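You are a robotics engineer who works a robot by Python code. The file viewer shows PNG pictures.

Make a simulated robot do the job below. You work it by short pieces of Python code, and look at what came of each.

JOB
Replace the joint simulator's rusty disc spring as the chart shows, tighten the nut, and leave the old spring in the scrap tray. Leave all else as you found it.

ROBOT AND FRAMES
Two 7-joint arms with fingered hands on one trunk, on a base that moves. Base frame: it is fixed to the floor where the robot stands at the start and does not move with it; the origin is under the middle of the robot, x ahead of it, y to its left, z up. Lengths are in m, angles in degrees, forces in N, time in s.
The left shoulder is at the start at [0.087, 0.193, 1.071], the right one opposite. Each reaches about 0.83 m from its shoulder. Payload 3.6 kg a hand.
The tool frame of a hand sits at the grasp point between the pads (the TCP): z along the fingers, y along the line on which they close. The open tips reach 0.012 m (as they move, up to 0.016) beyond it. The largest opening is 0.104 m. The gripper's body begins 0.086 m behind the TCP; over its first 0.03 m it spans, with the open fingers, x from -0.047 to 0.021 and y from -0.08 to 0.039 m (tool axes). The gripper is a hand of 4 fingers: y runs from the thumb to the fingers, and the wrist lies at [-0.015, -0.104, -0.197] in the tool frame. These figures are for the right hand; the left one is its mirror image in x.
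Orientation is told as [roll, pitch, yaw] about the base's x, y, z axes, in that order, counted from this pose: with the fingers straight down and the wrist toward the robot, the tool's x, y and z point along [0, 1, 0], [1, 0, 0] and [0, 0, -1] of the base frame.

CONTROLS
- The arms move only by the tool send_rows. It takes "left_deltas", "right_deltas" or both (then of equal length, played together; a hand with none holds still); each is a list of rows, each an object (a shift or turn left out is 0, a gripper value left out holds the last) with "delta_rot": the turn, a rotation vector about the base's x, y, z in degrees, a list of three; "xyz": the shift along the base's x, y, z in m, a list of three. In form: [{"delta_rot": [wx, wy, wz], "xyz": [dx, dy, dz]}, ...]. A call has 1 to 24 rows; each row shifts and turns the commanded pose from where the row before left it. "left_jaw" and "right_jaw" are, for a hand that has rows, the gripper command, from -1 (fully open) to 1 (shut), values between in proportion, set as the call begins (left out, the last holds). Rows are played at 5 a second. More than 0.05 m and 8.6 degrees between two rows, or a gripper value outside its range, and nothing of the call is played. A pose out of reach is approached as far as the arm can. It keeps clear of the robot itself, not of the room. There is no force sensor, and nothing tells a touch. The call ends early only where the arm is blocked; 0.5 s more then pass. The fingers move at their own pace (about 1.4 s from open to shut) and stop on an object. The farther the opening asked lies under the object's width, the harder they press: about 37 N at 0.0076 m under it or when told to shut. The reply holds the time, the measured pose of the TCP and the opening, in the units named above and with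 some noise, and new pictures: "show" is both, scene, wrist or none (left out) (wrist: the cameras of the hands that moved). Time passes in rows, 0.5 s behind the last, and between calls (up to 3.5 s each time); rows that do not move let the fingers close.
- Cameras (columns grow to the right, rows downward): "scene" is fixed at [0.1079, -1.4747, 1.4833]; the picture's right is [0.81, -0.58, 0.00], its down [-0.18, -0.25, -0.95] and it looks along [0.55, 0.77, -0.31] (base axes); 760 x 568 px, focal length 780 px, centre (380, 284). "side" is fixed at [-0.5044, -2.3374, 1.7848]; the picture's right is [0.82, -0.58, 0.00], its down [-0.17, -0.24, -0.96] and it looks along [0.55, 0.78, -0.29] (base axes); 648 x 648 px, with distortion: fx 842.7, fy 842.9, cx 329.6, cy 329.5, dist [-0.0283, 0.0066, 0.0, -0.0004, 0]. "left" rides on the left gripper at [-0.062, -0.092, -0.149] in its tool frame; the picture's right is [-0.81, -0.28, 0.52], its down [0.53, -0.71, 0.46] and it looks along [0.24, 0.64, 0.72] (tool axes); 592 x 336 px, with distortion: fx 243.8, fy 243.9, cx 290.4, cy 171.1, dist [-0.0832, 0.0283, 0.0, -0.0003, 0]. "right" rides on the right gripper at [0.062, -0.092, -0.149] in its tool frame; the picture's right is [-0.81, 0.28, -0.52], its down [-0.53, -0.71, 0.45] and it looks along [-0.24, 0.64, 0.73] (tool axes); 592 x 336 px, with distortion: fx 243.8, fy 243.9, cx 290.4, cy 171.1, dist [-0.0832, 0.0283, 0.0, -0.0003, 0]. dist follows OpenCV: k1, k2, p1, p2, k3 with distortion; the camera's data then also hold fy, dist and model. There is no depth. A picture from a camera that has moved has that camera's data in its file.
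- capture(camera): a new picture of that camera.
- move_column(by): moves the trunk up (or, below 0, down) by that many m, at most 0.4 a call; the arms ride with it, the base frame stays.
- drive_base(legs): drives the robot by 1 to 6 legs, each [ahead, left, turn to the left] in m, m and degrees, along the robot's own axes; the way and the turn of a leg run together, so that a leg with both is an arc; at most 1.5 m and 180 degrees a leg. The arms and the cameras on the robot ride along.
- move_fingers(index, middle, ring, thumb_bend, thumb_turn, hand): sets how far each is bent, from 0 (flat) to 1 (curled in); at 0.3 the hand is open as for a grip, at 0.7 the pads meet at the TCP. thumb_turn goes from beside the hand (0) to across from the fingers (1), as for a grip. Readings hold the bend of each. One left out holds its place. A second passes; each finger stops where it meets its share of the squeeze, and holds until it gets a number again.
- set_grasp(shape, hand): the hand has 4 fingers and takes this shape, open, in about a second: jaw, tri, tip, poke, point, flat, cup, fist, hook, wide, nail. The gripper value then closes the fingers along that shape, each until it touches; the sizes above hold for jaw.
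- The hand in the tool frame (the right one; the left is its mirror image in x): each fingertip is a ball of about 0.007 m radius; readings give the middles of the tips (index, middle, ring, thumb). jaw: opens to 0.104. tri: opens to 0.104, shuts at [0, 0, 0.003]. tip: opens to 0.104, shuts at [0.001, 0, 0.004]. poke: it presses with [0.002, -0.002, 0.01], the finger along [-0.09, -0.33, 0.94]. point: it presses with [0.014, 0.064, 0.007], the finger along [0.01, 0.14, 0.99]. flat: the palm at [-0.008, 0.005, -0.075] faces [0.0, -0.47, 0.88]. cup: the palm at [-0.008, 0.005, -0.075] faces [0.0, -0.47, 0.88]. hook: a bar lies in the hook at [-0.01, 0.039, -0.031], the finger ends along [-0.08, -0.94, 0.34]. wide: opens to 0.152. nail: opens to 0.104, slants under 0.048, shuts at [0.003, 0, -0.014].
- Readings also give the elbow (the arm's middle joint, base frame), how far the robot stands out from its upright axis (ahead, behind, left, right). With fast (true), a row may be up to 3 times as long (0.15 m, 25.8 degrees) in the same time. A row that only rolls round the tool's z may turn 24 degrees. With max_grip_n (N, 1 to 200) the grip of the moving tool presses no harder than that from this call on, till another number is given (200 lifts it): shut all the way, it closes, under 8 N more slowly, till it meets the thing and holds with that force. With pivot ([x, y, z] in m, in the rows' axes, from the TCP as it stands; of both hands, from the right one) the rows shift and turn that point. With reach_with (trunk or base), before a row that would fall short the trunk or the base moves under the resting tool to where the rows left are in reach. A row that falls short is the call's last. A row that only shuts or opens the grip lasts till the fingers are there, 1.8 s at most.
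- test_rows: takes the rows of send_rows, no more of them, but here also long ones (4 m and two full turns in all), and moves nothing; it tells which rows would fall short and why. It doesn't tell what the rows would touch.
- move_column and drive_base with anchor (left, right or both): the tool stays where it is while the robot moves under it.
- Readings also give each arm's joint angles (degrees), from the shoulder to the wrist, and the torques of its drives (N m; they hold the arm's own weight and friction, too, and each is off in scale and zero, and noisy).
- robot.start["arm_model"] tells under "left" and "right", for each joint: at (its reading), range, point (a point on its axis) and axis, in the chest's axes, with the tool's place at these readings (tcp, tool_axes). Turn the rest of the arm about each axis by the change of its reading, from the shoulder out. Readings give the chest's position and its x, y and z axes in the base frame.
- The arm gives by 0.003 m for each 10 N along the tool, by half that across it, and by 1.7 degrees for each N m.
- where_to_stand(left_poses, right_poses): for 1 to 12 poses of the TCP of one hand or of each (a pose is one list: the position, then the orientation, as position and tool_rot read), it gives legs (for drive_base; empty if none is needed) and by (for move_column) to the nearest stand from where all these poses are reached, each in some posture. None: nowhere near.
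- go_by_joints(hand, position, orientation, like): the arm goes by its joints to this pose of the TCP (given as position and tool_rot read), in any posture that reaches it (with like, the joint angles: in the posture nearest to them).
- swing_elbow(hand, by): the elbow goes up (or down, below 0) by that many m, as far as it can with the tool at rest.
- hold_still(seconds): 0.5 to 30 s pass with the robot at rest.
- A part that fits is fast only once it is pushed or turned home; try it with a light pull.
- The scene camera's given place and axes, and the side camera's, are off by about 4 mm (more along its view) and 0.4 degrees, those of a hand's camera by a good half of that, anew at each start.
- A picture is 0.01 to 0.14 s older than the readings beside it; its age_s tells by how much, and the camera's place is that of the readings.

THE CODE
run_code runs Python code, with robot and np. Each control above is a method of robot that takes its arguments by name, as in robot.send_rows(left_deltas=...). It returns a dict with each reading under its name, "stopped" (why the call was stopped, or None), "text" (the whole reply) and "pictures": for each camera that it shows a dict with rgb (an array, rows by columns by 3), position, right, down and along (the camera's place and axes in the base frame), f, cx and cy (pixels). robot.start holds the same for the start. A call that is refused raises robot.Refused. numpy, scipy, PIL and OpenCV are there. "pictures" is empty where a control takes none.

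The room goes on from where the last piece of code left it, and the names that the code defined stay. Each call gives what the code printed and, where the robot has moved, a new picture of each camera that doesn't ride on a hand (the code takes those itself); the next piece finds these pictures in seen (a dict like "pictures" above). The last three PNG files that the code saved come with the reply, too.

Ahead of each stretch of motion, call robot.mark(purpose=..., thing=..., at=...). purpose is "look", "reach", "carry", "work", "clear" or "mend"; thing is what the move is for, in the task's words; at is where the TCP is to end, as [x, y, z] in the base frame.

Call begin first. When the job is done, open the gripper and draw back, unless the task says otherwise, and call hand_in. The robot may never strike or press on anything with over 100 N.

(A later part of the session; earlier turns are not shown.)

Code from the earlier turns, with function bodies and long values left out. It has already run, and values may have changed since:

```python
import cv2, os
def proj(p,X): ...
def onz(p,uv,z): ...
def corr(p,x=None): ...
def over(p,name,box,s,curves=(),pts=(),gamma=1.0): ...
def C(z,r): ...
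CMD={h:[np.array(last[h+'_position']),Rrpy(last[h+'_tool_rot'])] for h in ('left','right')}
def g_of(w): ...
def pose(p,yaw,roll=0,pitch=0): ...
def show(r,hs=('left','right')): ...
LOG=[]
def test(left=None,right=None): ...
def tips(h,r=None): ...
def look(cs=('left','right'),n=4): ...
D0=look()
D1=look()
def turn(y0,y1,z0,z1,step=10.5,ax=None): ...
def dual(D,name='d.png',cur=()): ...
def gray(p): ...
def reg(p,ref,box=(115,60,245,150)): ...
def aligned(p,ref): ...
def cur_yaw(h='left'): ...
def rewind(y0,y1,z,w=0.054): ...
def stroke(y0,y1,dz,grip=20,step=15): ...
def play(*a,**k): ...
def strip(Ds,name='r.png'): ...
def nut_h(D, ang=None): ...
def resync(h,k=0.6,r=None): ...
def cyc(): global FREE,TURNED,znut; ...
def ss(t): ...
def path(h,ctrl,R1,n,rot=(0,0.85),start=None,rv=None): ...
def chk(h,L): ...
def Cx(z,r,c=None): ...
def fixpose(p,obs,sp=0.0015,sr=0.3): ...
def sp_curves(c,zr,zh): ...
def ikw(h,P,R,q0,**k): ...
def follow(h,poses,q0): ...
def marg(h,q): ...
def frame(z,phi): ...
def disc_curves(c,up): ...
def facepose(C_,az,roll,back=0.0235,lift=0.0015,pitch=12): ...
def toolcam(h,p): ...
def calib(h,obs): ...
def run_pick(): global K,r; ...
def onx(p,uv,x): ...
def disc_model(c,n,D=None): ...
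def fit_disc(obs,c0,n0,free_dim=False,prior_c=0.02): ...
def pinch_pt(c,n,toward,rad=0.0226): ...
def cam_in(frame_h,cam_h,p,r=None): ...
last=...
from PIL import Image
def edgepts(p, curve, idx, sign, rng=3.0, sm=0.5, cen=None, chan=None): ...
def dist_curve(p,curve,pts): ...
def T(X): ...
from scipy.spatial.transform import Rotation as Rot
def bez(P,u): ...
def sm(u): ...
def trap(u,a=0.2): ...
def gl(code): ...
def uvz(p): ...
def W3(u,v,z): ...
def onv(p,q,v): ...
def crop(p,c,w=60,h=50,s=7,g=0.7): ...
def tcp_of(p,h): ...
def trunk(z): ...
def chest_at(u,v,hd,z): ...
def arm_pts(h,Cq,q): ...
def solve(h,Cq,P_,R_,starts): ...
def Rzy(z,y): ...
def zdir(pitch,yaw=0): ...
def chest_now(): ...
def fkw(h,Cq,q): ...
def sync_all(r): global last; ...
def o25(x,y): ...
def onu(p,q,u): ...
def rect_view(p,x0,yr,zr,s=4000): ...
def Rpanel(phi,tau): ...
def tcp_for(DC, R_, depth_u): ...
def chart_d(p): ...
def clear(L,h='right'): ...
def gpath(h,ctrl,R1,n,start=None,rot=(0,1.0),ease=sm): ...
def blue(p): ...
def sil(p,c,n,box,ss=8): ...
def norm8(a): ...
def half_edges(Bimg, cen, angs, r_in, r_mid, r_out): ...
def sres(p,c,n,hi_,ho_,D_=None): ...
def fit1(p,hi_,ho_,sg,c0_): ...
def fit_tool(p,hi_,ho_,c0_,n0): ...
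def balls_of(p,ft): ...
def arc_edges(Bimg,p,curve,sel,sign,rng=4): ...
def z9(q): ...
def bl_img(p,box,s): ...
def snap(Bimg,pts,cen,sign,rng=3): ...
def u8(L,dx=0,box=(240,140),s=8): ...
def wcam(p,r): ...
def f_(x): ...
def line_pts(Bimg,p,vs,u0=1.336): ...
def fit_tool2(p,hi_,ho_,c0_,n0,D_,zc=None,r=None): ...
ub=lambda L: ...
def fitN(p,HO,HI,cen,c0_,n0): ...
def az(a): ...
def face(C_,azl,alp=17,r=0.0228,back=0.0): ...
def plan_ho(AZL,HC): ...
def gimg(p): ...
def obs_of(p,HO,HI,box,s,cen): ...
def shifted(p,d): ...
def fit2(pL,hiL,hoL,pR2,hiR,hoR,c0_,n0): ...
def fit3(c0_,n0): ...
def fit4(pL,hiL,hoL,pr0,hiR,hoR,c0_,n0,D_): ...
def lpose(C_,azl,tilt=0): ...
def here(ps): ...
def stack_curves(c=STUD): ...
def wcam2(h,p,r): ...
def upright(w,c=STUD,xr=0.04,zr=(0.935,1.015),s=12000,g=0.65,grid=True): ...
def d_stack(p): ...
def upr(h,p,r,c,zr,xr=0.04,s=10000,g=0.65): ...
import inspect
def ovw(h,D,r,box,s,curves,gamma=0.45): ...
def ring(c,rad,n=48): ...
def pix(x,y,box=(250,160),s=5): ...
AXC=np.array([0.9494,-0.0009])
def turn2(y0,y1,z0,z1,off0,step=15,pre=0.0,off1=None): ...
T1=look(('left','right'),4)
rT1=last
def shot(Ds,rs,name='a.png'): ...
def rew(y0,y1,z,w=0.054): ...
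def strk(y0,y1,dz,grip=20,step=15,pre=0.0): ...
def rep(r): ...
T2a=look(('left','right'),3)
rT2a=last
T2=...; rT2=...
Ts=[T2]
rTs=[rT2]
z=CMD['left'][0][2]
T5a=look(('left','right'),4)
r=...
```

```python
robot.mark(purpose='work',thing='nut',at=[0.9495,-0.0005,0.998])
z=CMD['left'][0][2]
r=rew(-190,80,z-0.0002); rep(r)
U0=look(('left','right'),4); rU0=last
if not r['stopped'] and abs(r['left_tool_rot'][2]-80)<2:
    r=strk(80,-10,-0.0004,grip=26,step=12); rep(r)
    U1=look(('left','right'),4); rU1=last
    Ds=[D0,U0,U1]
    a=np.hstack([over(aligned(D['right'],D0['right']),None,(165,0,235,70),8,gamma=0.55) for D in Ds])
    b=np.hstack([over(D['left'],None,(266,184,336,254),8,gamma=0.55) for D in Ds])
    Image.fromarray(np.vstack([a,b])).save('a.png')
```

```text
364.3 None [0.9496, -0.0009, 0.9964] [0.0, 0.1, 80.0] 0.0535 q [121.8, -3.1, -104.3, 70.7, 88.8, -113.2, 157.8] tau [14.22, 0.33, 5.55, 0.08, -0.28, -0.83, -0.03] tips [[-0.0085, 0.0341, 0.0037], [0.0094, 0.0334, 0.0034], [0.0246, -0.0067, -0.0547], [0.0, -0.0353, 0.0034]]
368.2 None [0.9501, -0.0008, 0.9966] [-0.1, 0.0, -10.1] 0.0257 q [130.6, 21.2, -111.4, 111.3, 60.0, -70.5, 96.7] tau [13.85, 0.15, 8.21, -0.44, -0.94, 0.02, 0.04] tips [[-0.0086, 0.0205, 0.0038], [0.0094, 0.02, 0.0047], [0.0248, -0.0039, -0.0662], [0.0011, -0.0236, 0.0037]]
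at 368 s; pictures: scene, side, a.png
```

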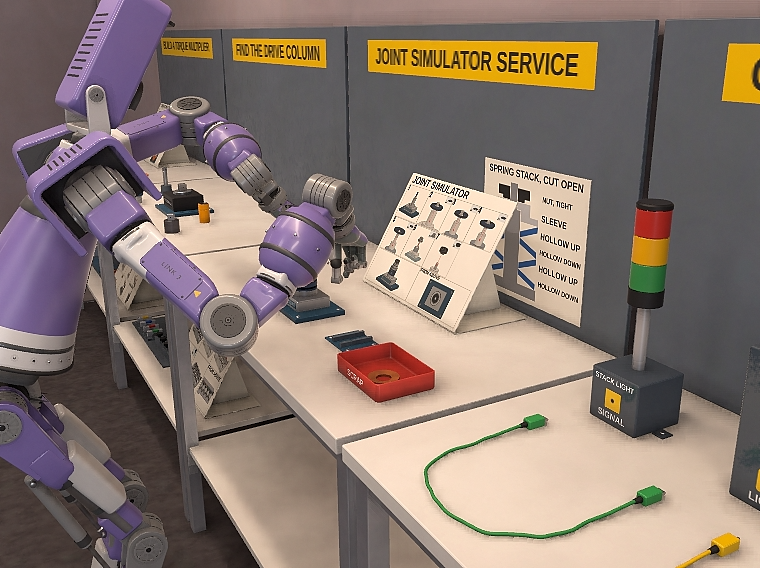

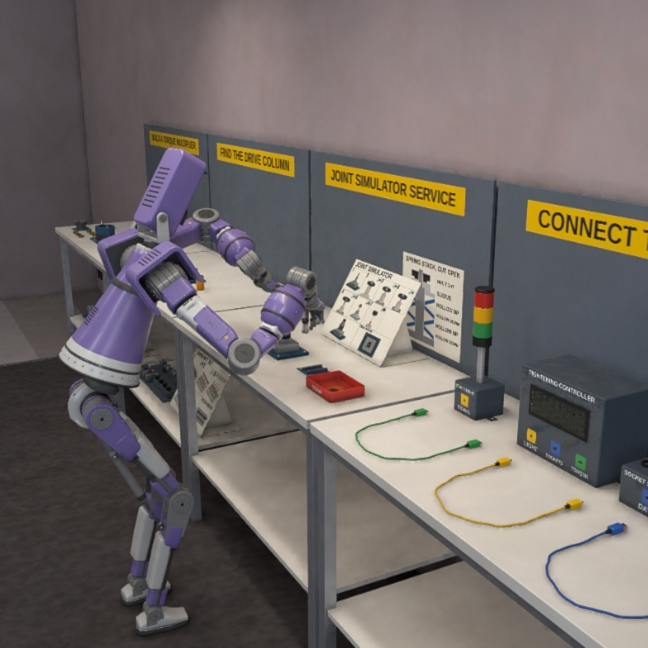

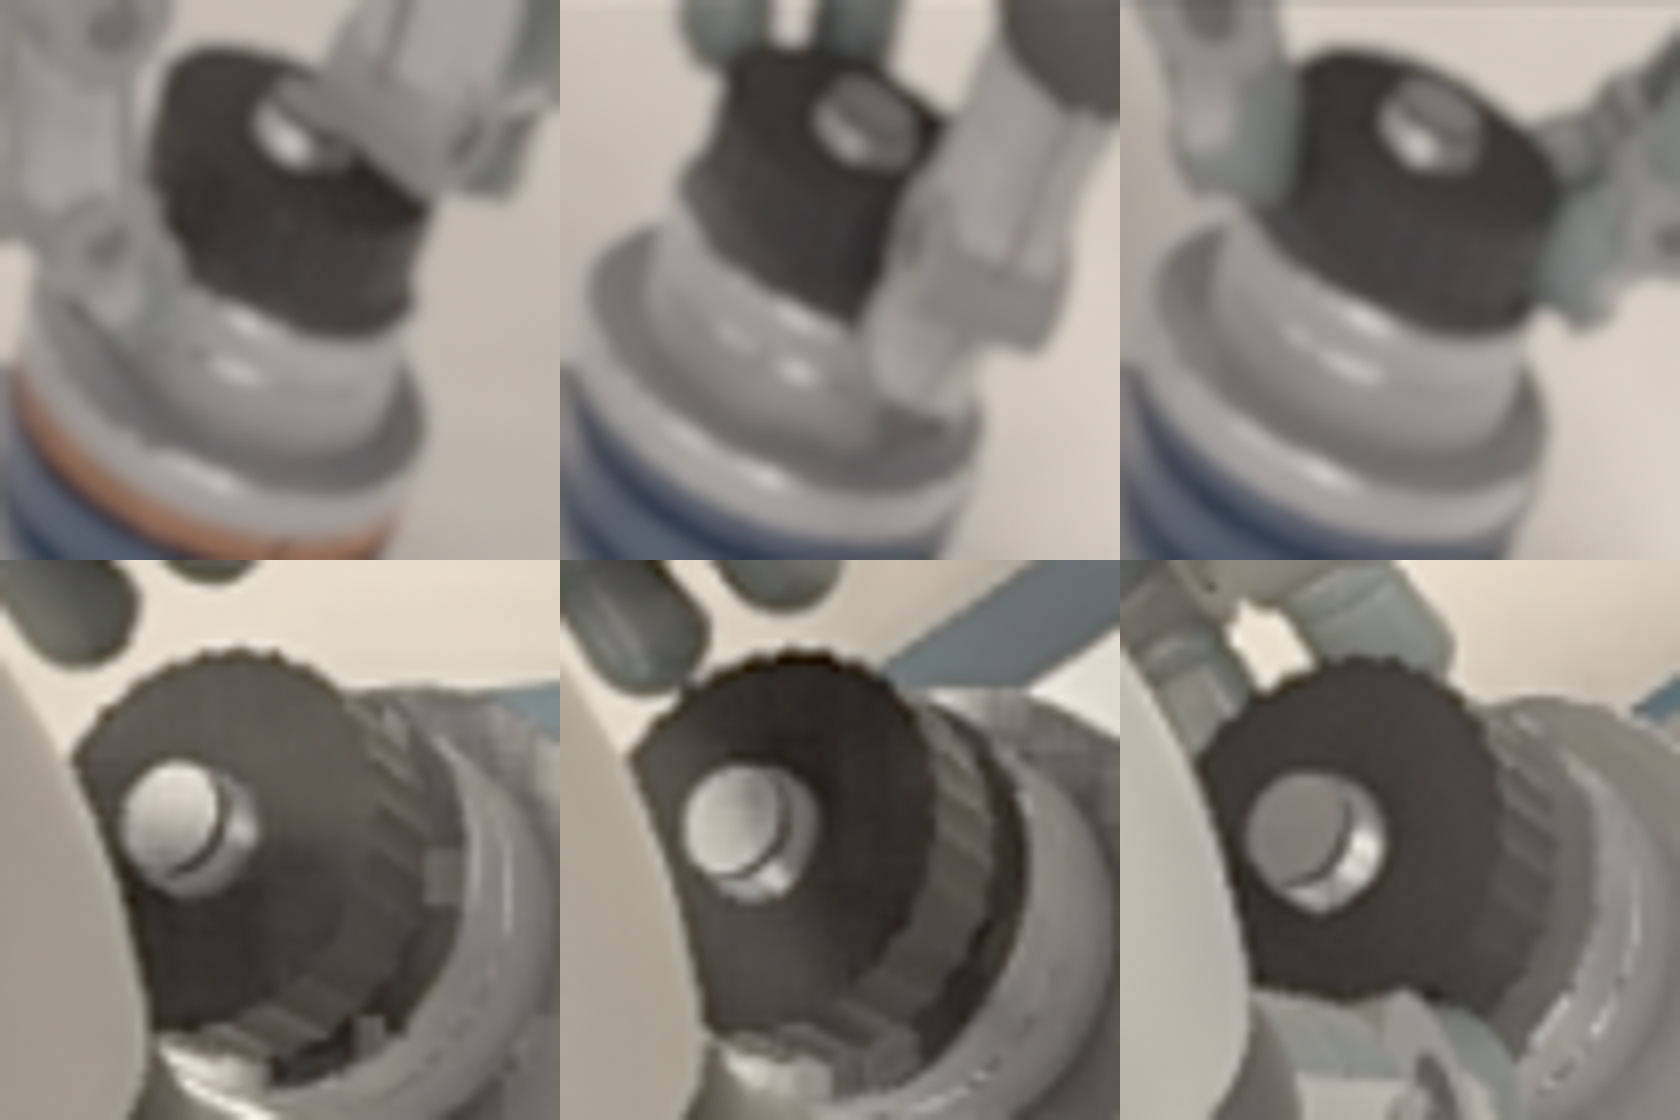

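```python
robot.mark(purpose='work',thing='nut',at=[0.9495,-0.0005,0.997])
y=-10; Us=[U1]; rUs=[rU1]
while y>-185:
    z=CMD['left'][0][2]
    r=play(left=turn2(y,y-45,z,z-0.0002,[0,0],step=12),fast=True,quiet=True); y-=45; rep(r)
    Us.append(look(('left','right'),3)); rUs.append(last)
    err=((r['left_tool_rot'][2]-y+180)%360)-180
    if r['stopped'] or abs(r['left_joint torques'][6])>0.2 or err>0.5: break
print(y)
Ds=Us[-4:]
a=np.hstack([over(aligned(D['right'],D0['right']),None,(165,0,235,70),7,gamma=0.55) for D in Ds])
b=np.hstack([over(D['left'],None,(266,184,336,254),7,gamma=0.55) for D in Ds])
Image.fromarray(np.vstack([a,b])).save('a.png')
```

```text
369.6 None [0.9507, -0.0006, 0.9976] [0.0, -0.2, -55.0] 0.0257 q [129.3, 31.3, -112.7, 107.4, 75.6, -40.3, 38.2] tau [15.1, 0.57, 8.46, -0.76, -0.62, 0.6, -0.14] tips [[-0.0089, 0.0207, 0.0043], [0.0094, 0.02, 0.0047], [0.0248, -0.0039, -0.0662], [0.0002, -0.0242, 0.003]]
371.0 None [0.9506, -0.0008, 0.9979] [0.2, -0.3, -99.8] 0.0256 q [117.3, 29.5, -97.7, 87.5, 117.8, -54.5, -43.8] tau [15.54, -0.16, 8.84, 0.58, 0.59, 0.41, -0.22] tips [[-0.0089, 0.0207, 0.0043], [0.0104, 0.0191, 0.0024], [0.0248, -0.0039, -0.0662], [-0.006, -0.0235, 0.0026]]
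-100
at 371 s; pictures: scene, side, a.png
```

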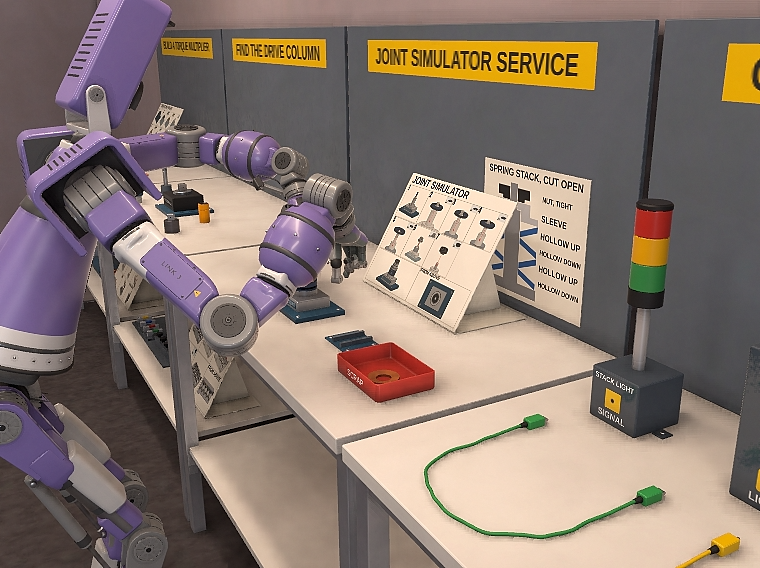

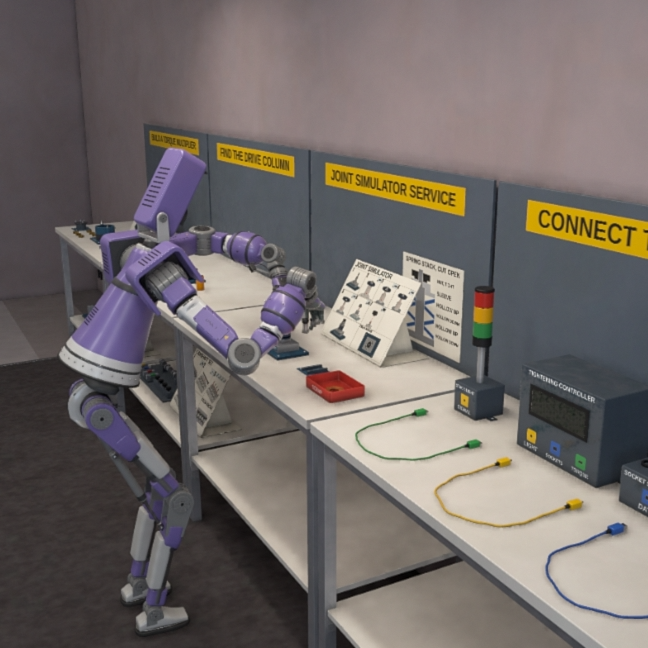

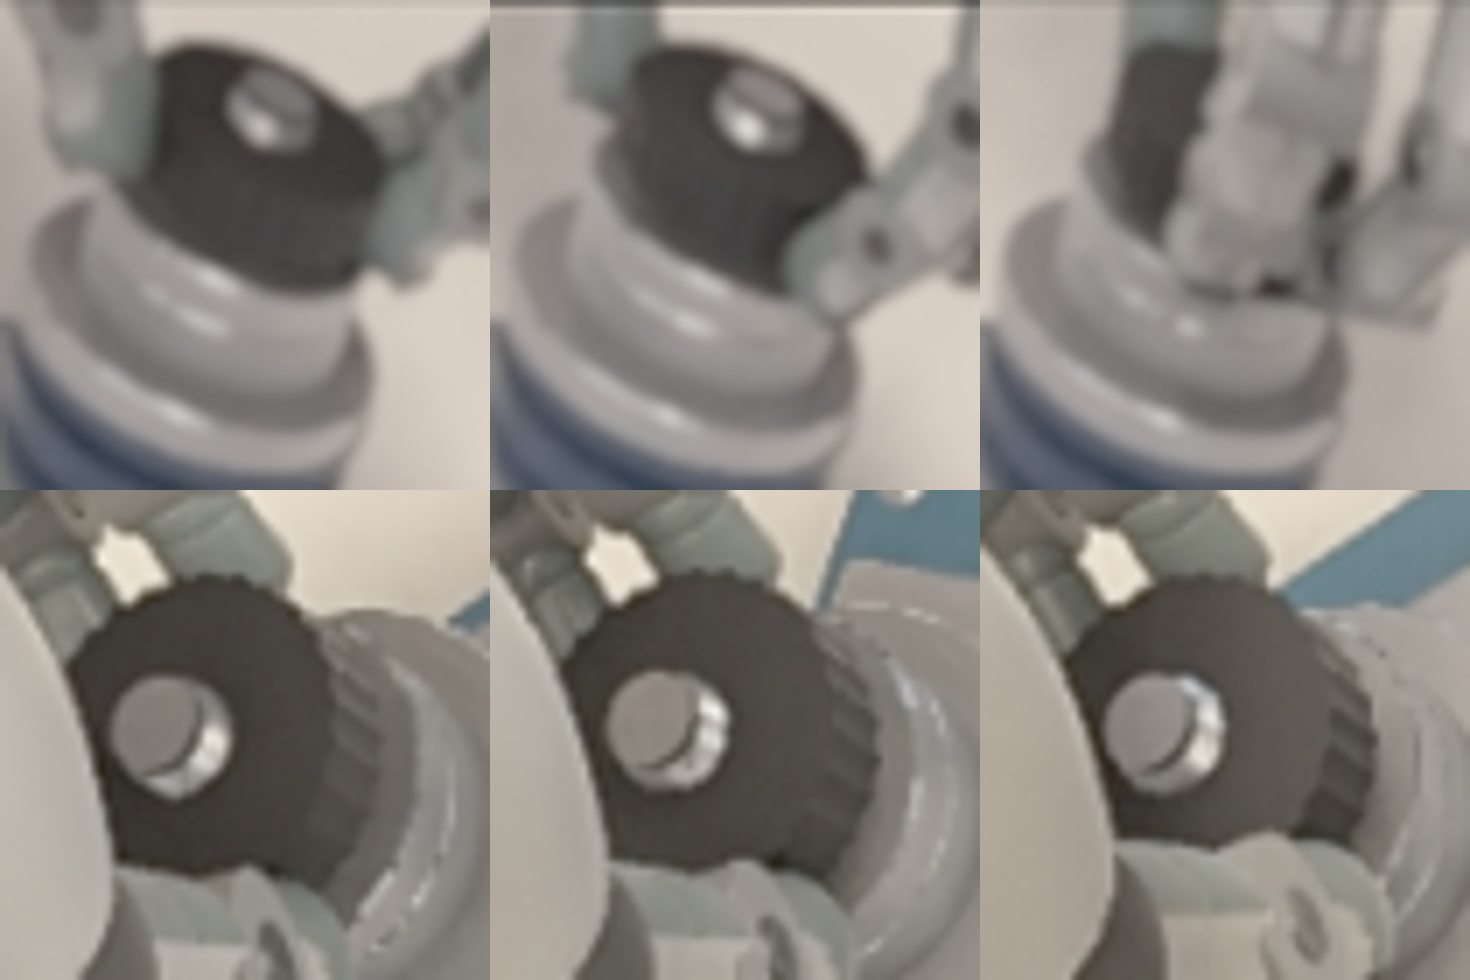

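```python
for i in range(1,6):
    q=LOG[i]; print(i,q['left_tool_rot'],q['left_width'],q['left_fingertips'],q['left_bend'],q['left_joint torques'])
c=robot.capture(camera='left'); print([k for k in c.keys()])
print(last['left_bend'])
am=robot.start['arm_model']['left']; print(am)
```

```text
1 [0.1, -0.1, -159.9] 0.0618 [[-0.009, 0.0377, 0.0044], [0.0089, 0.0379, 0.004], [0.0249, -0.0079, -0.055], [0.0003, -0.0386, 0.0029]] [0.46, 0.46, 0.95, 0.46, 0.99] [15.31, 0.43, 6.3, 1.55, 0.73, -0.45, 0.04]
2 [0.1, 0.0, -159.9] 0.0245 [[-0.0096, 0.0202, 0.004], [0.0111, 0.0217, 0.0038], [0.0249, -0.0072, -0.0606], [-0.0005, -0.022, 0.0031]] [0.6, 0.59, 0.99, 0.58, 1.0] [16.35, -0.57, 6.63, 1.21, 0.79, 0.09, -0.06]
3 [0.2, 0.1, -70.0] 0.0229 [[-0.0095, 0.0205, 0.004], [0.0107, 0.0198, 0.0028], [0.0248, -0.0043, -0.0659], [-0.007, -0.0223, 0.0023]] [0.59, 0.61, 1.0, 0.58, 0.98] [11.43, -0.63, 7.06, 1.22, 0.46, 0.82, 0.03]
4 [0.1, -0.4, 80.2] 0.0275 [[-0.0092, 0.0203, 0.0042], [0.0086, 0.0208, 0.004], [0.0248, -0.0043, -0.0659], [-0.0009, -0.0246, 0.0033]] [0.6, 0.59, 1.0, 0.57, 1.0] [13.91, -0.13, 6.87, 0.17, 0.39, -0.46, -0.06]
5 [0.4, -0.2, -160.0] 0.0542 [[-0.0087, 0.0358, 0.0042], [0.0092, 0.0341, 0.0037], [0.0251, -0.0077, -0.0567], [0.0, -0.0353, 0.0027]] [0.49, 0.49, 0.95, 0.49, 1.0] [15.62, -0.39, 6.04, 0.61, 0.67, -0.46, 0.02]
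['stopped', 'text', 'taken', 'pictures']
[0.59, 0.61, 1.0, 0.57, 0.99]
{'at': [119.9, 45.35, -39.02, 109.4, 67.77, -115.17, 46.23], 'range': [[-66.0, 170.0], [-23.0, 147.0], [-147.0, 147.0], [2.0, 144.0], [-164.0, 164.0], [-115.0, 115.0], [-172.0, 172.0]], 'point': [[0.02, 0.1246, 0.0], [0.02, 0.1926, 0.0], [0.077, 0.2592, 0.0328], [0.2101, 0.4017, 0.1355], [0.2083, 0.3567, 0.221], [0.1689, 0.2287, 0.3639], [0.2209, 0.2287, 0.3462]], 'axis': [[0.0, -1.0, 0.0], [-0.4985, 0.0, 0.8669], [-0.6092, -0.7115, -0.3503], [0.793, -0.546, -0.2702], [0.2014, 0.6536, -0.7296], [-0.2322, -0.6917, -0.6838], [-0.9469, 0.0, 0.3215]], 'slides': [False, False, False, False, False, False, False], 'tcp': [0.3662, 0.2137, 0.2596], 'tool_axes': [[0.0, 1.0, 0.0001], [0.8267, 0.0, 0.5627], [0.5627, 0.0001, -0.8267]]}
at 371 s; pictures: none, as the robot has not moved
```

```python
def tcam(D): return corr(toolcam('left',D['left']))
def unwrap(D,hc,ztop=0.0,s=8,g=0.5,a0=100,a1=270):
    # hc: pixel of the stud foot (nut top centre); all in the tool frame
    t=tcam(D); t=dict(t); t['name']='none'
    c=np.array(onz(t,hc,ztop)).ravel()
    an=np.radians(np.arange(a0,a1,1/s)); zs=np.arange(-0.002,0.017,0.0001)
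    AA,ZZ=np.meshgrid(an,zs)
    X_=np.stack([c[0]+0.0178*np.cos(AA),c[1]+0.0178*np.sin(AA),ztop+ZZ],-1).reshape(-1,3)
    uv=proj(t,X_); im=cv2.remap(np.clip(D['left']['rgb'],0,255).astype(np.float32),uv[:,0].reshape(AA.shape).astype(np.float32),uv[:,1].reshape(AA.shape).astype(np.float32),cv2.INTER_CUBIC)
    im=np.clip(im/110.,0,1)**g*255
    im=im.astype(np.uint8); im[::6,::10*s]=(255,0,0)
    return im,c
ims=[]
for D,hc in zip(Us,[(183,742),(679-490,735),(1174-980,740)]):
    px=(hc[0]/7+266-0.5,(hc[1]-490)/7+184-0.5)
    im,c=unwrap(D,px); ims.append(im); print(np.round(c*1000,1))
Image.fromarray(np.vstack(ims)).save('a.png')
b=np.hstack([over(D['left'],None,(272,188,328,244),11,gamma=0.5) for D in Us]); Image.fromarray(b).save('b.png')
```

```text
[1.8 1.6 0. ]
[0.8 1.9 0. ]
[0.5 1.1 0. ]
at 371 s; pictures: a.png, b.png
```

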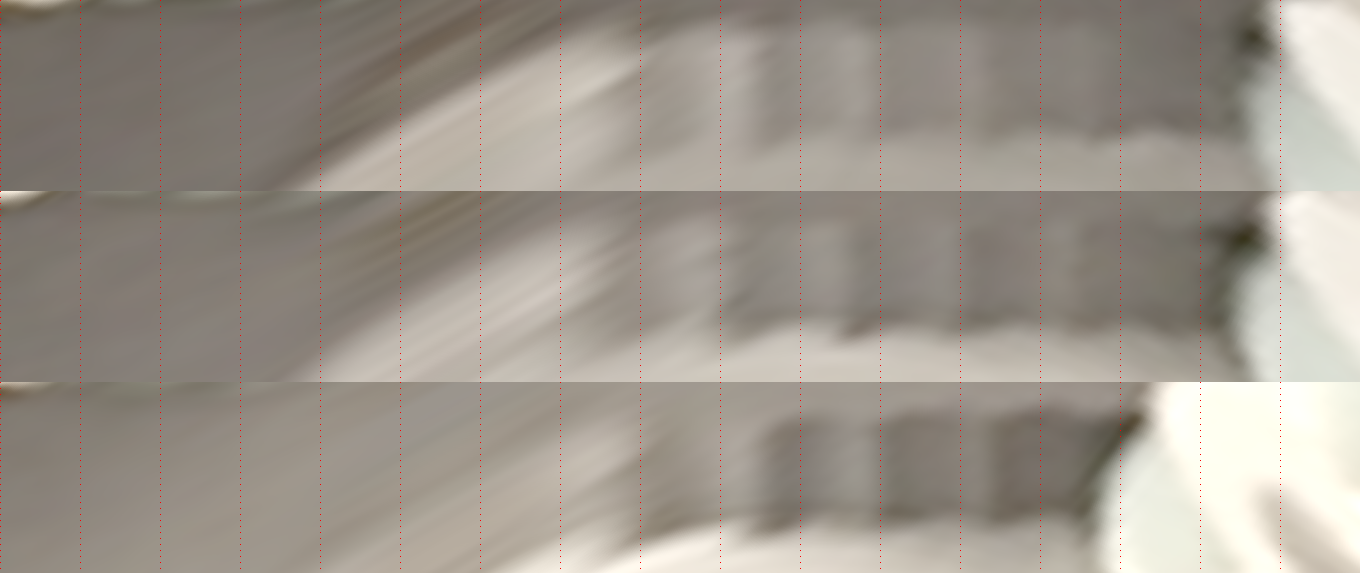

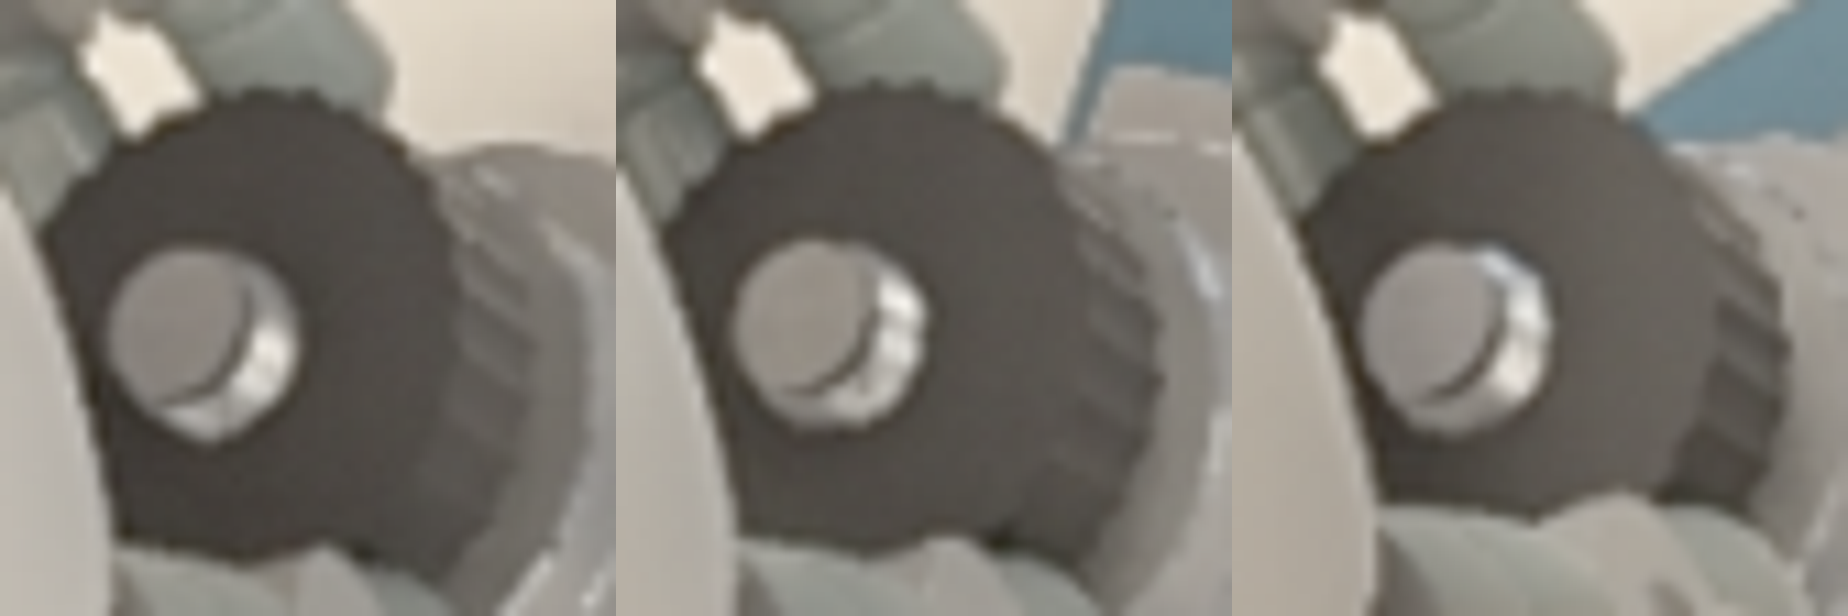

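```python
robot.mark(purpose='work',thing='nut',at=[0.9495,-0.0005,0.997])
z=CMD['left'][0][2]
r=play(left=turn2(y,y-22.5,z,z,[0,0],step=6),lj=1.0,max_grip_n=40,quiet=True); y-=22.5; rep(r)
Us.append(look(('left','right'),4)); rUs.append(last)
def stud_px(D):
    return None
b=np.hstack([over(D['left'],None,(272,188,328,244),11,gamma=0.5) for D in Us[-3:]]); Image.fromarray(b).save('b.png')
ims=[]
for D,hc in zip(Us[-2:],[(1174-980,740),(1174-980,740)]):
    px=(hc[0]/7+266-0.5,(hc[1]-490)/7+184-0.5)
    im,c=unwrap(D,px); ims.append(im)
Image.fromarray(np.vstack(ims)).save('a.png')
```

```text
372.4 None [0.9441, 0.0021, 0.9971] [-0.2, -0.2, -122.3] 0.0221 q [114.4, 23.2, -93.5, 75.3, 125.6, -71.3, -69.4] tau [17.47, -0.42, 9.99, -1.68, -0.61, 3.59, -0.58] tips [[-0.0103, 0.0151, 0.0031], [0.0078, 0.0217, 0.0041], [0.0248, -0.0039, -0.0662], [-0.0065, -0.0216, 0.0022]]
at 372 s; pictures: scene, side, b.png, a.png
```

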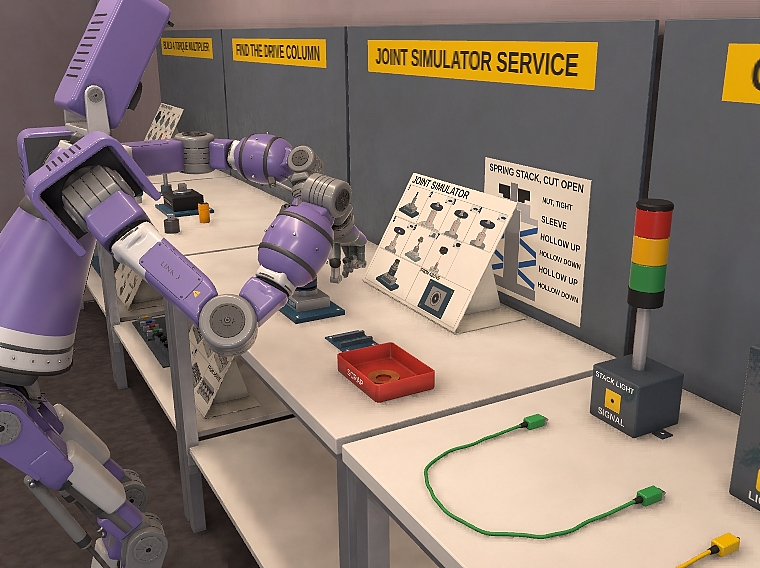

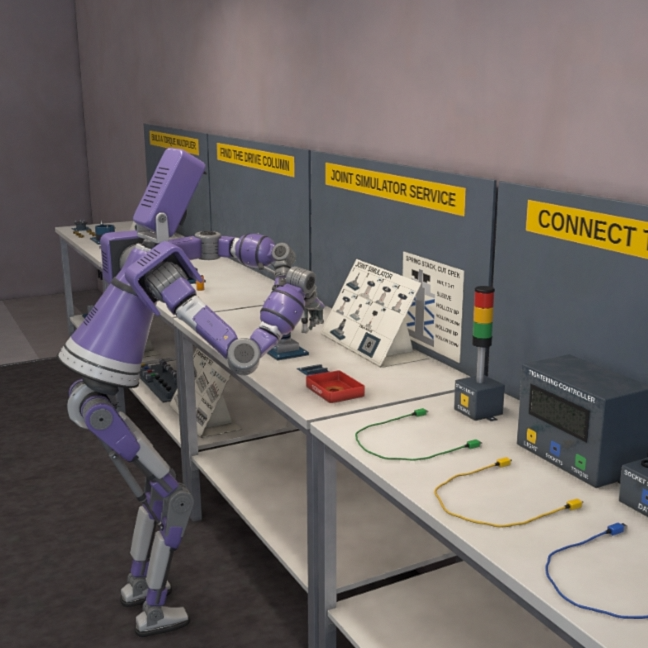

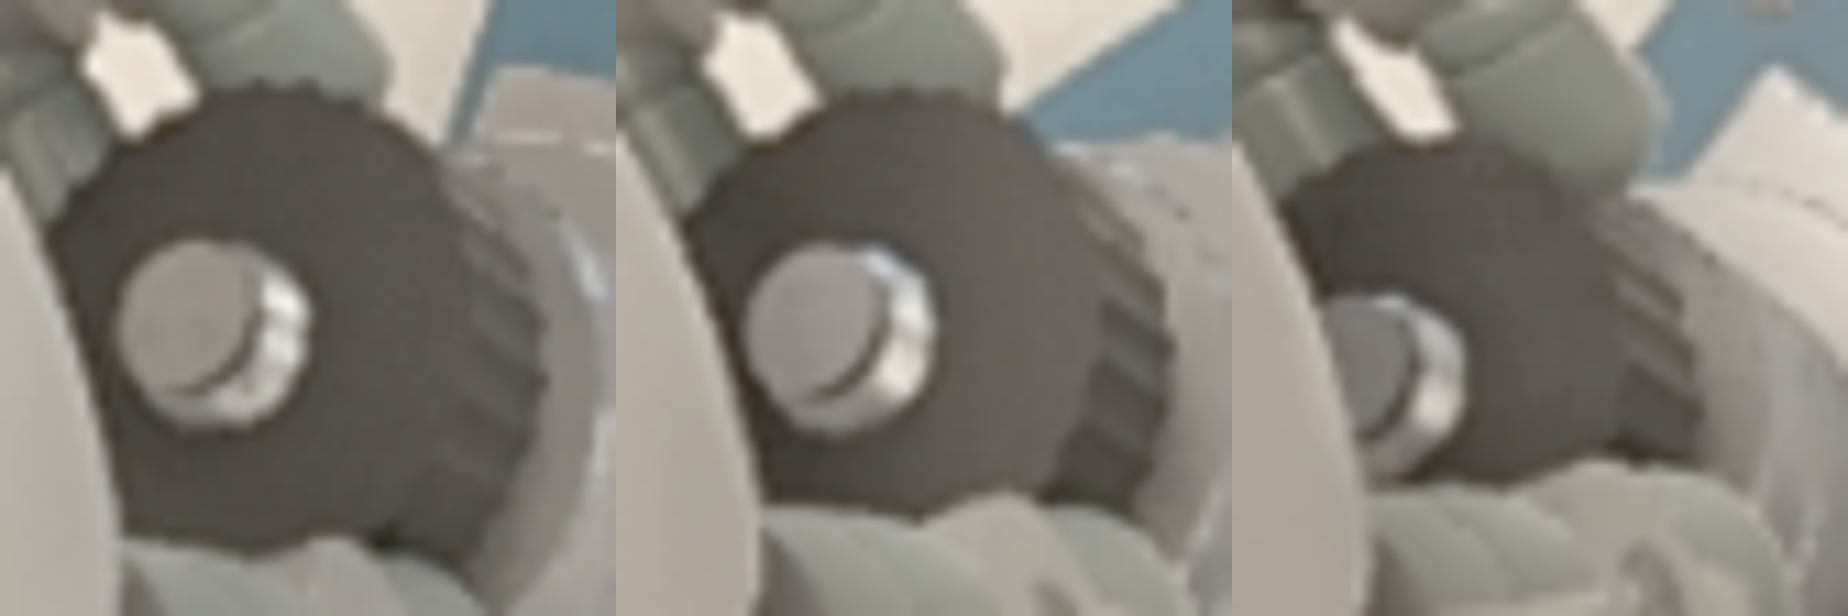

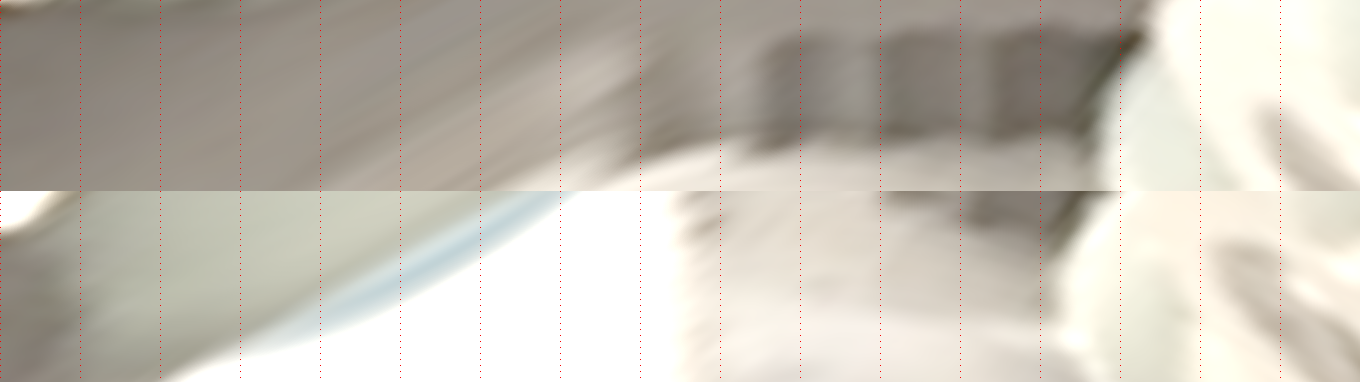

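```python
p0=((1174-980)/7+266-0.5,(740-490)/7+184-0.5)
ims=[]
for D,px in zip(Us[-2:],[p0,(p0[0]-7.9,p0[1]+4.3)]):
    im,c=unwrap(D,px); ims.append(im); print(np.round(c*1000,1))
Image.fromarray(np.vstack(ims)).save('a.png')
Ds=[D0]+Us[-2:]
a=np.hstack([over(aligned(D['right'],D0['right']),None,(150,0,250,100),6,gamma=0.55) for D in Ds])
Image.fromarray(a).save('b.png')
```

```text
[0.5 1.1 0. ]
[7.8 1.4 0. ]
at 372 s; pictures: a.png, b.png
```

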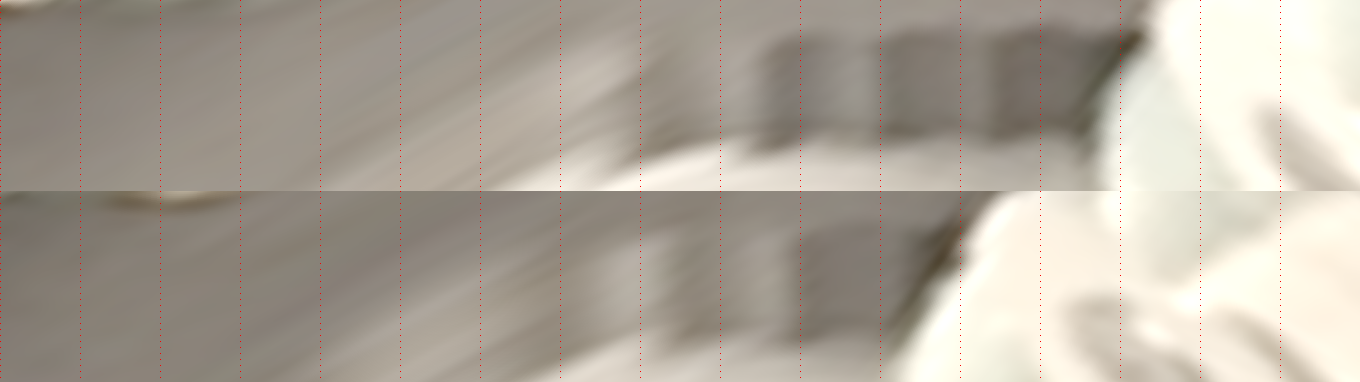

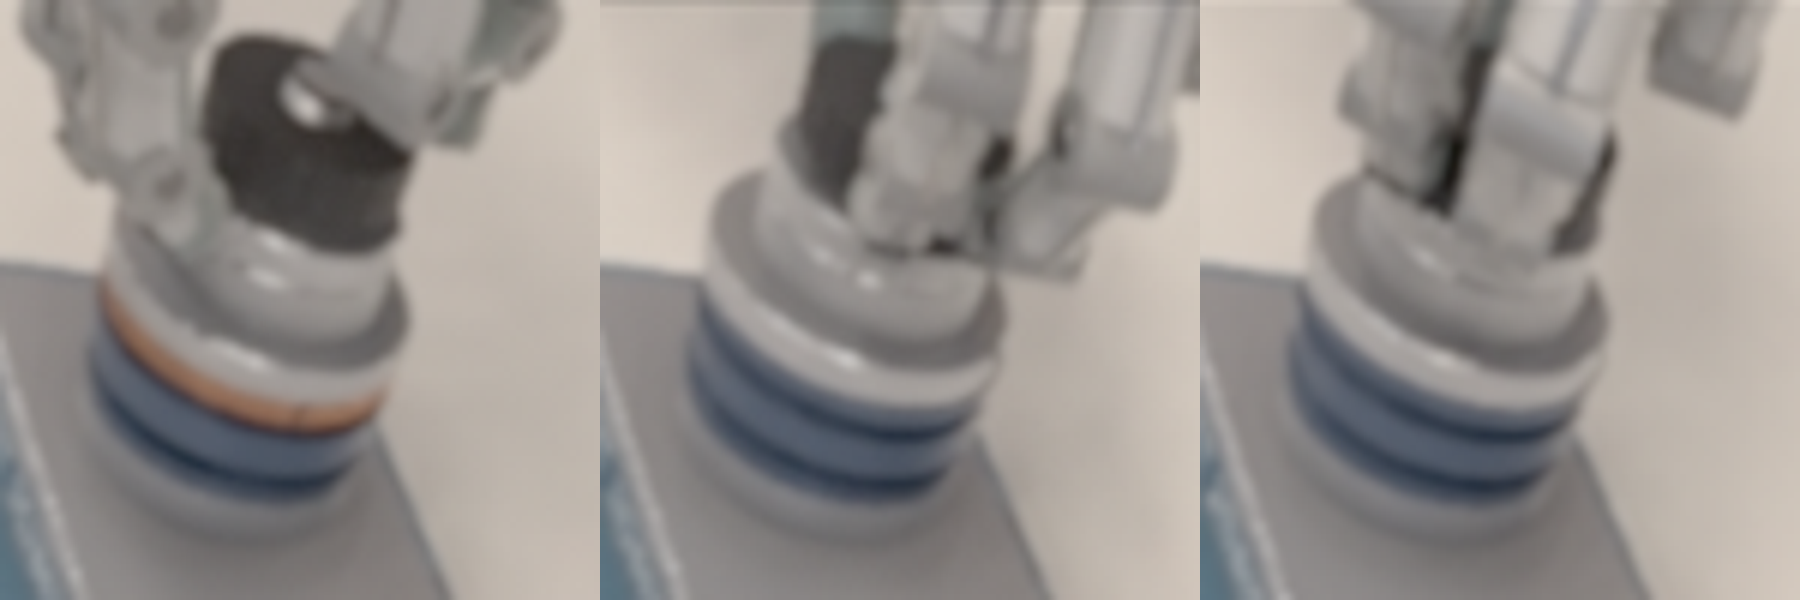

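```python
robot.mark(purpose='work',thing='nut',at=[0.9495,-0.0005,0.997])
rload=last
r=play(left=[CMD['left']],lj=g_of(0.054),quiet=True); rep(r)
V0=look(('left','right'),8); rV0=last
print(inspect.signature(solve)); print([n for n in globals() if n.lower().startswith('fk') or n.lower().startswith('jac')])
b=np.hstack([over(D['left'],None,(266,184,336,254),9,gamma=0.5) for D in (D0,V0)]); Image.fromarray(b).save('b.png')
```

```text
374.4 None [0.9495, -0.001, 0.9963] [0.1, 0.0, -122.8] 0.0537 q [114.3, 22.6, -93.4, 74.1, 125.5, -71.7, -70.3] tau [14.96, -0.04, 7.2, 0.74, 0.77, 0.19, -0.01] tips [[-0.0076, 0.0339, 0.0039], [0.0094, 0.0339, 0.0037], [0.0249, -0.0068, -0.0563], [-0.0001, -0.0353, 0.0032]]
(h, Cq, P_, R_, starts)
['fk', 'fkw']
at 374 s; pictures: scene, side, b.png
```

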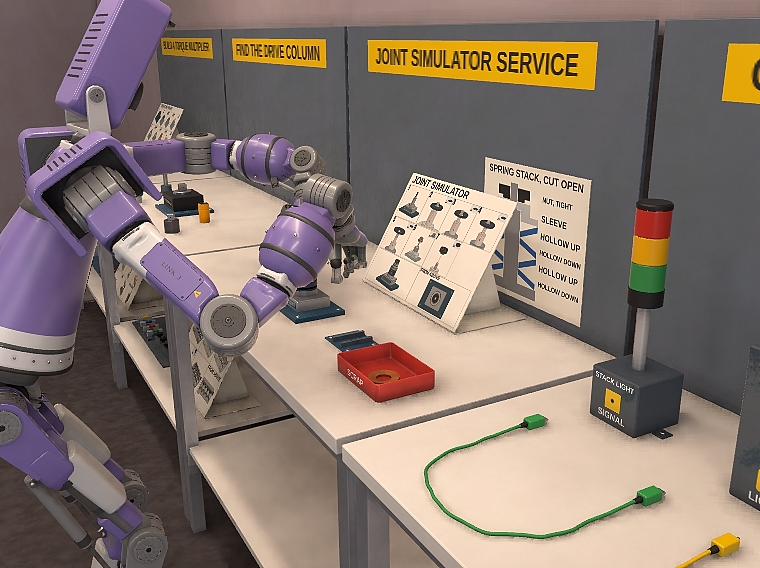

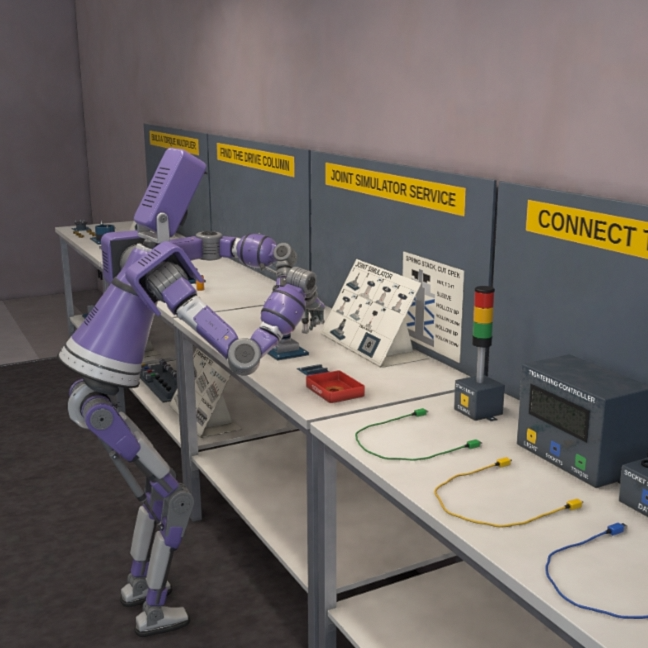

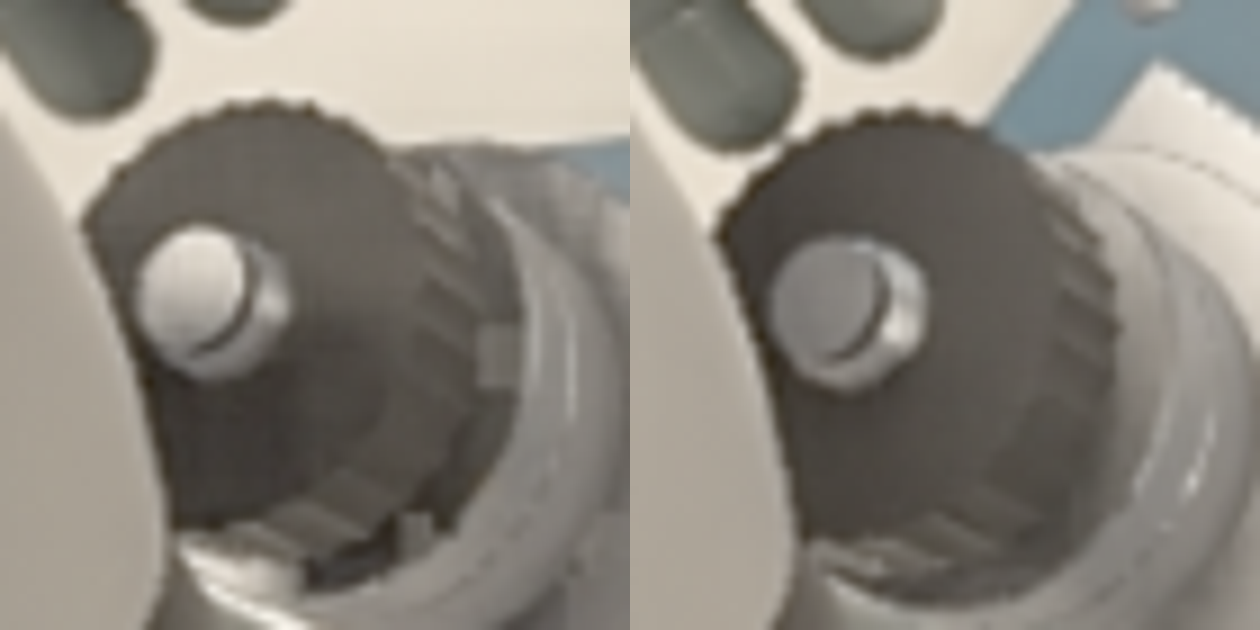

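```python
def jac_tool(h,q):
    am=robot.start['arm_model'][h]
    pts=[np.array(p,float) for p in am['point']]; axs=[np.array(a,float) for a in am['axis']]
    tcp=np.array(am['tcp'],float); Rt=np.array(am['tool_axes'],float).T
    for i in range(7):
        Ri=Rot.from_rotvec(axs[i]*np.radians(q[i]-am['at'][i])).as_matrix()
        for j in range(i+1,7):
            pts[j]=pts[i]+Ri@(pts[j]-pts[i]); axs[j]=Ri@axs[j]
        tcp=pts[i]+Ri@(tcp-pts[i]); Rt=Ri@Rt
    J=np.array([np.r_[Rt.T@np.cross(axs[i],tcp-pts[i]),Rt.T@axs[i]] for i in range(7)])
    return J
def wrench(r1,r0,c=(0,0,0.004)):
    J=jac_tool('left',r1['left_joint angles']).copy()
    J[:,:3]+=np.cross(J[:,3:],np.array(c))
    d=np.array(r1['left_joint torques'])-np.array(r0['left_joint torques'])
    sg=np.array([0.8,0.4,0.5,0.35,0.12,0.12,0.05])+0.05*abs(d)
    pr=np.array([30,30,30,0.12,0.12,3])
    A_=np.vstack([J/sg[:,None],np.diag(1/pr)]); b_=np.r_[d/sg,np.zeros(6)]
    w=np.linalg.lstsq(A_,b_,rcond=None)[0]; cov=np.linalg.inv(A_.T@A_)
    print('d',np.round(d,2),'res',np.round(d-J@w,2)); print('wrench by hand (tool)',np.round(w,2),'+-',np.round(np.sqrt(np.diag(cov)),2))
    return w
w=wrench(rload,rV0,c=(0.007,0,0.004))
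print(np.round(jac_tool('left',rV0['left_joint angles']),3))
pV=(866-630)/9+266-0.5,(325)/9+184-0.5
im,c=unwrap(V0,pV,a0=140,a1=310); print(c)
pD=(228)/9+266-0.5,(315)/9+184-0.5
im2,c=unwrap(D0,pD,a0=140,a1=310); print(c)
Image.fromarray(np.vstack([im,im2])).save('a.png')
```

```text
d [ 2.51 -0.38  2.79 -2.42 -1.38  3.4  -0.57] res [-0.11  0.15  0.44  0.67 -0.14  0.11  0.01]
wrench by hand (tool) [15.33  1.09  0.73  0.03  0.03 -0.01] +- [1.1  0.74 1.28 0.11 0.12 0.12]
[[ 0.195 -0.091 -0.443  0.423  0.906  0.001]
 [-0.004 -0.487 -0.     0.001  0.    -1.   ]
 [ 0.159  0.145 -0.357 -0.674  0.739 -0.001]
 [-0.215  0.264  0.001 -0.045 -0.04   0.998]
 [-0.082  0.177 -0.1   -0.894 -0.445 -0.058]
 [ 0.207  0.075 -0.024 -0.337  0.752 -0.567]
 [-0.035  0.012 -0.009  0.    -0.602 -0.799]]
[0.00173771 0.00145507 0.        ]
[0.00213935 0.00269294 0.        ]
at 374 s; pictures: a.png
```

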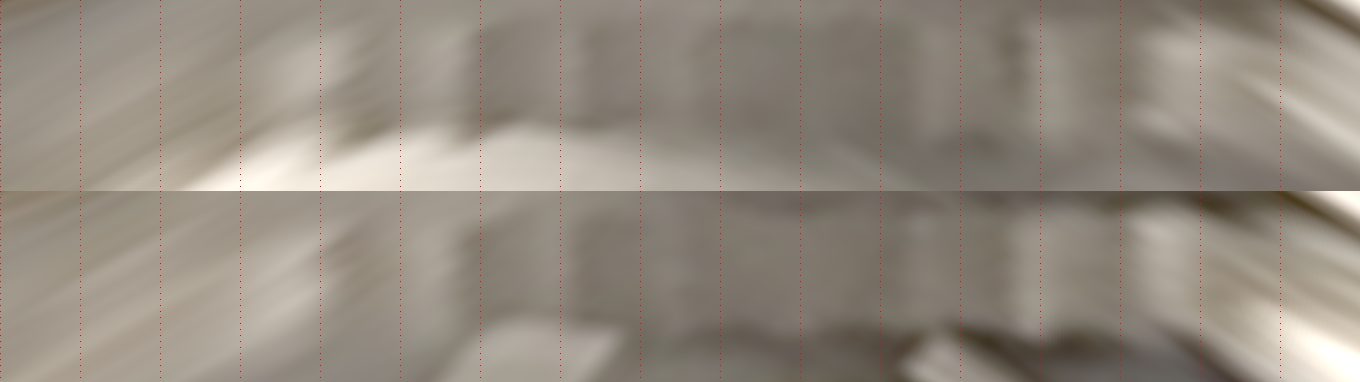

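```python
robot.mark(purpose='work',thing='nut',at=[0.9495,-0.0005,0.997])
z=CMD['left'][0][2]
ex=CMD['left'][1][:2,0]; print(ex,y)
off=0.0012*ex
p=pose([AXC[0]+off[0],AXC[1]+off[1],z],y)
r=play(left=[p,p,p]+turn2(y,y-30,z,z,off,step=6),lj=1.0,max_grip_n=22,quiet=True); y-=30; rep(r)
V1=look(('left','right'),6); rV1=last
w=wrench(rV1,rV0)
b=np.hstack([over(D['left'],None,(266,184,336,254),9,gamma=0.5) for D in (V0,V1)]); Image.fromarray(b).save('b.png')
```

```text
[ 0.84339145 -0.53729961] -122.5
376.7 None [0.9527, -0.0037, 0.9974] [0.3, 0.1, -152.2] 0.028 q [112.9, 9.7, -91.6, 54.0, 126.5, -94.2, -99.7] tau [14.91, 0.65, 3.76, 1.94, 0.8, -4.06, 0.04] tips [[-0.008, 0.0217, 0.0047], [0.0102, 0.0167, 0.0039], [0.0256, -0.0064, -0.0642], [-0.0039, -0.024, 0.0031]]
d [-0.05  0.69 -3.44  1.2   0.03 -4.25  0.05] res [ 1.35 -0.93 -1.33 -0.68 -0.04 -0.39  0.01]
wrench by hand (tool) [-14.51   2.8   -2.2    0.07  -0.1    0.78] +- [1.19 0.71 1.24 0.11 0.11 0.1 ]
at 377 s; pictures: scene, side, b.png
```

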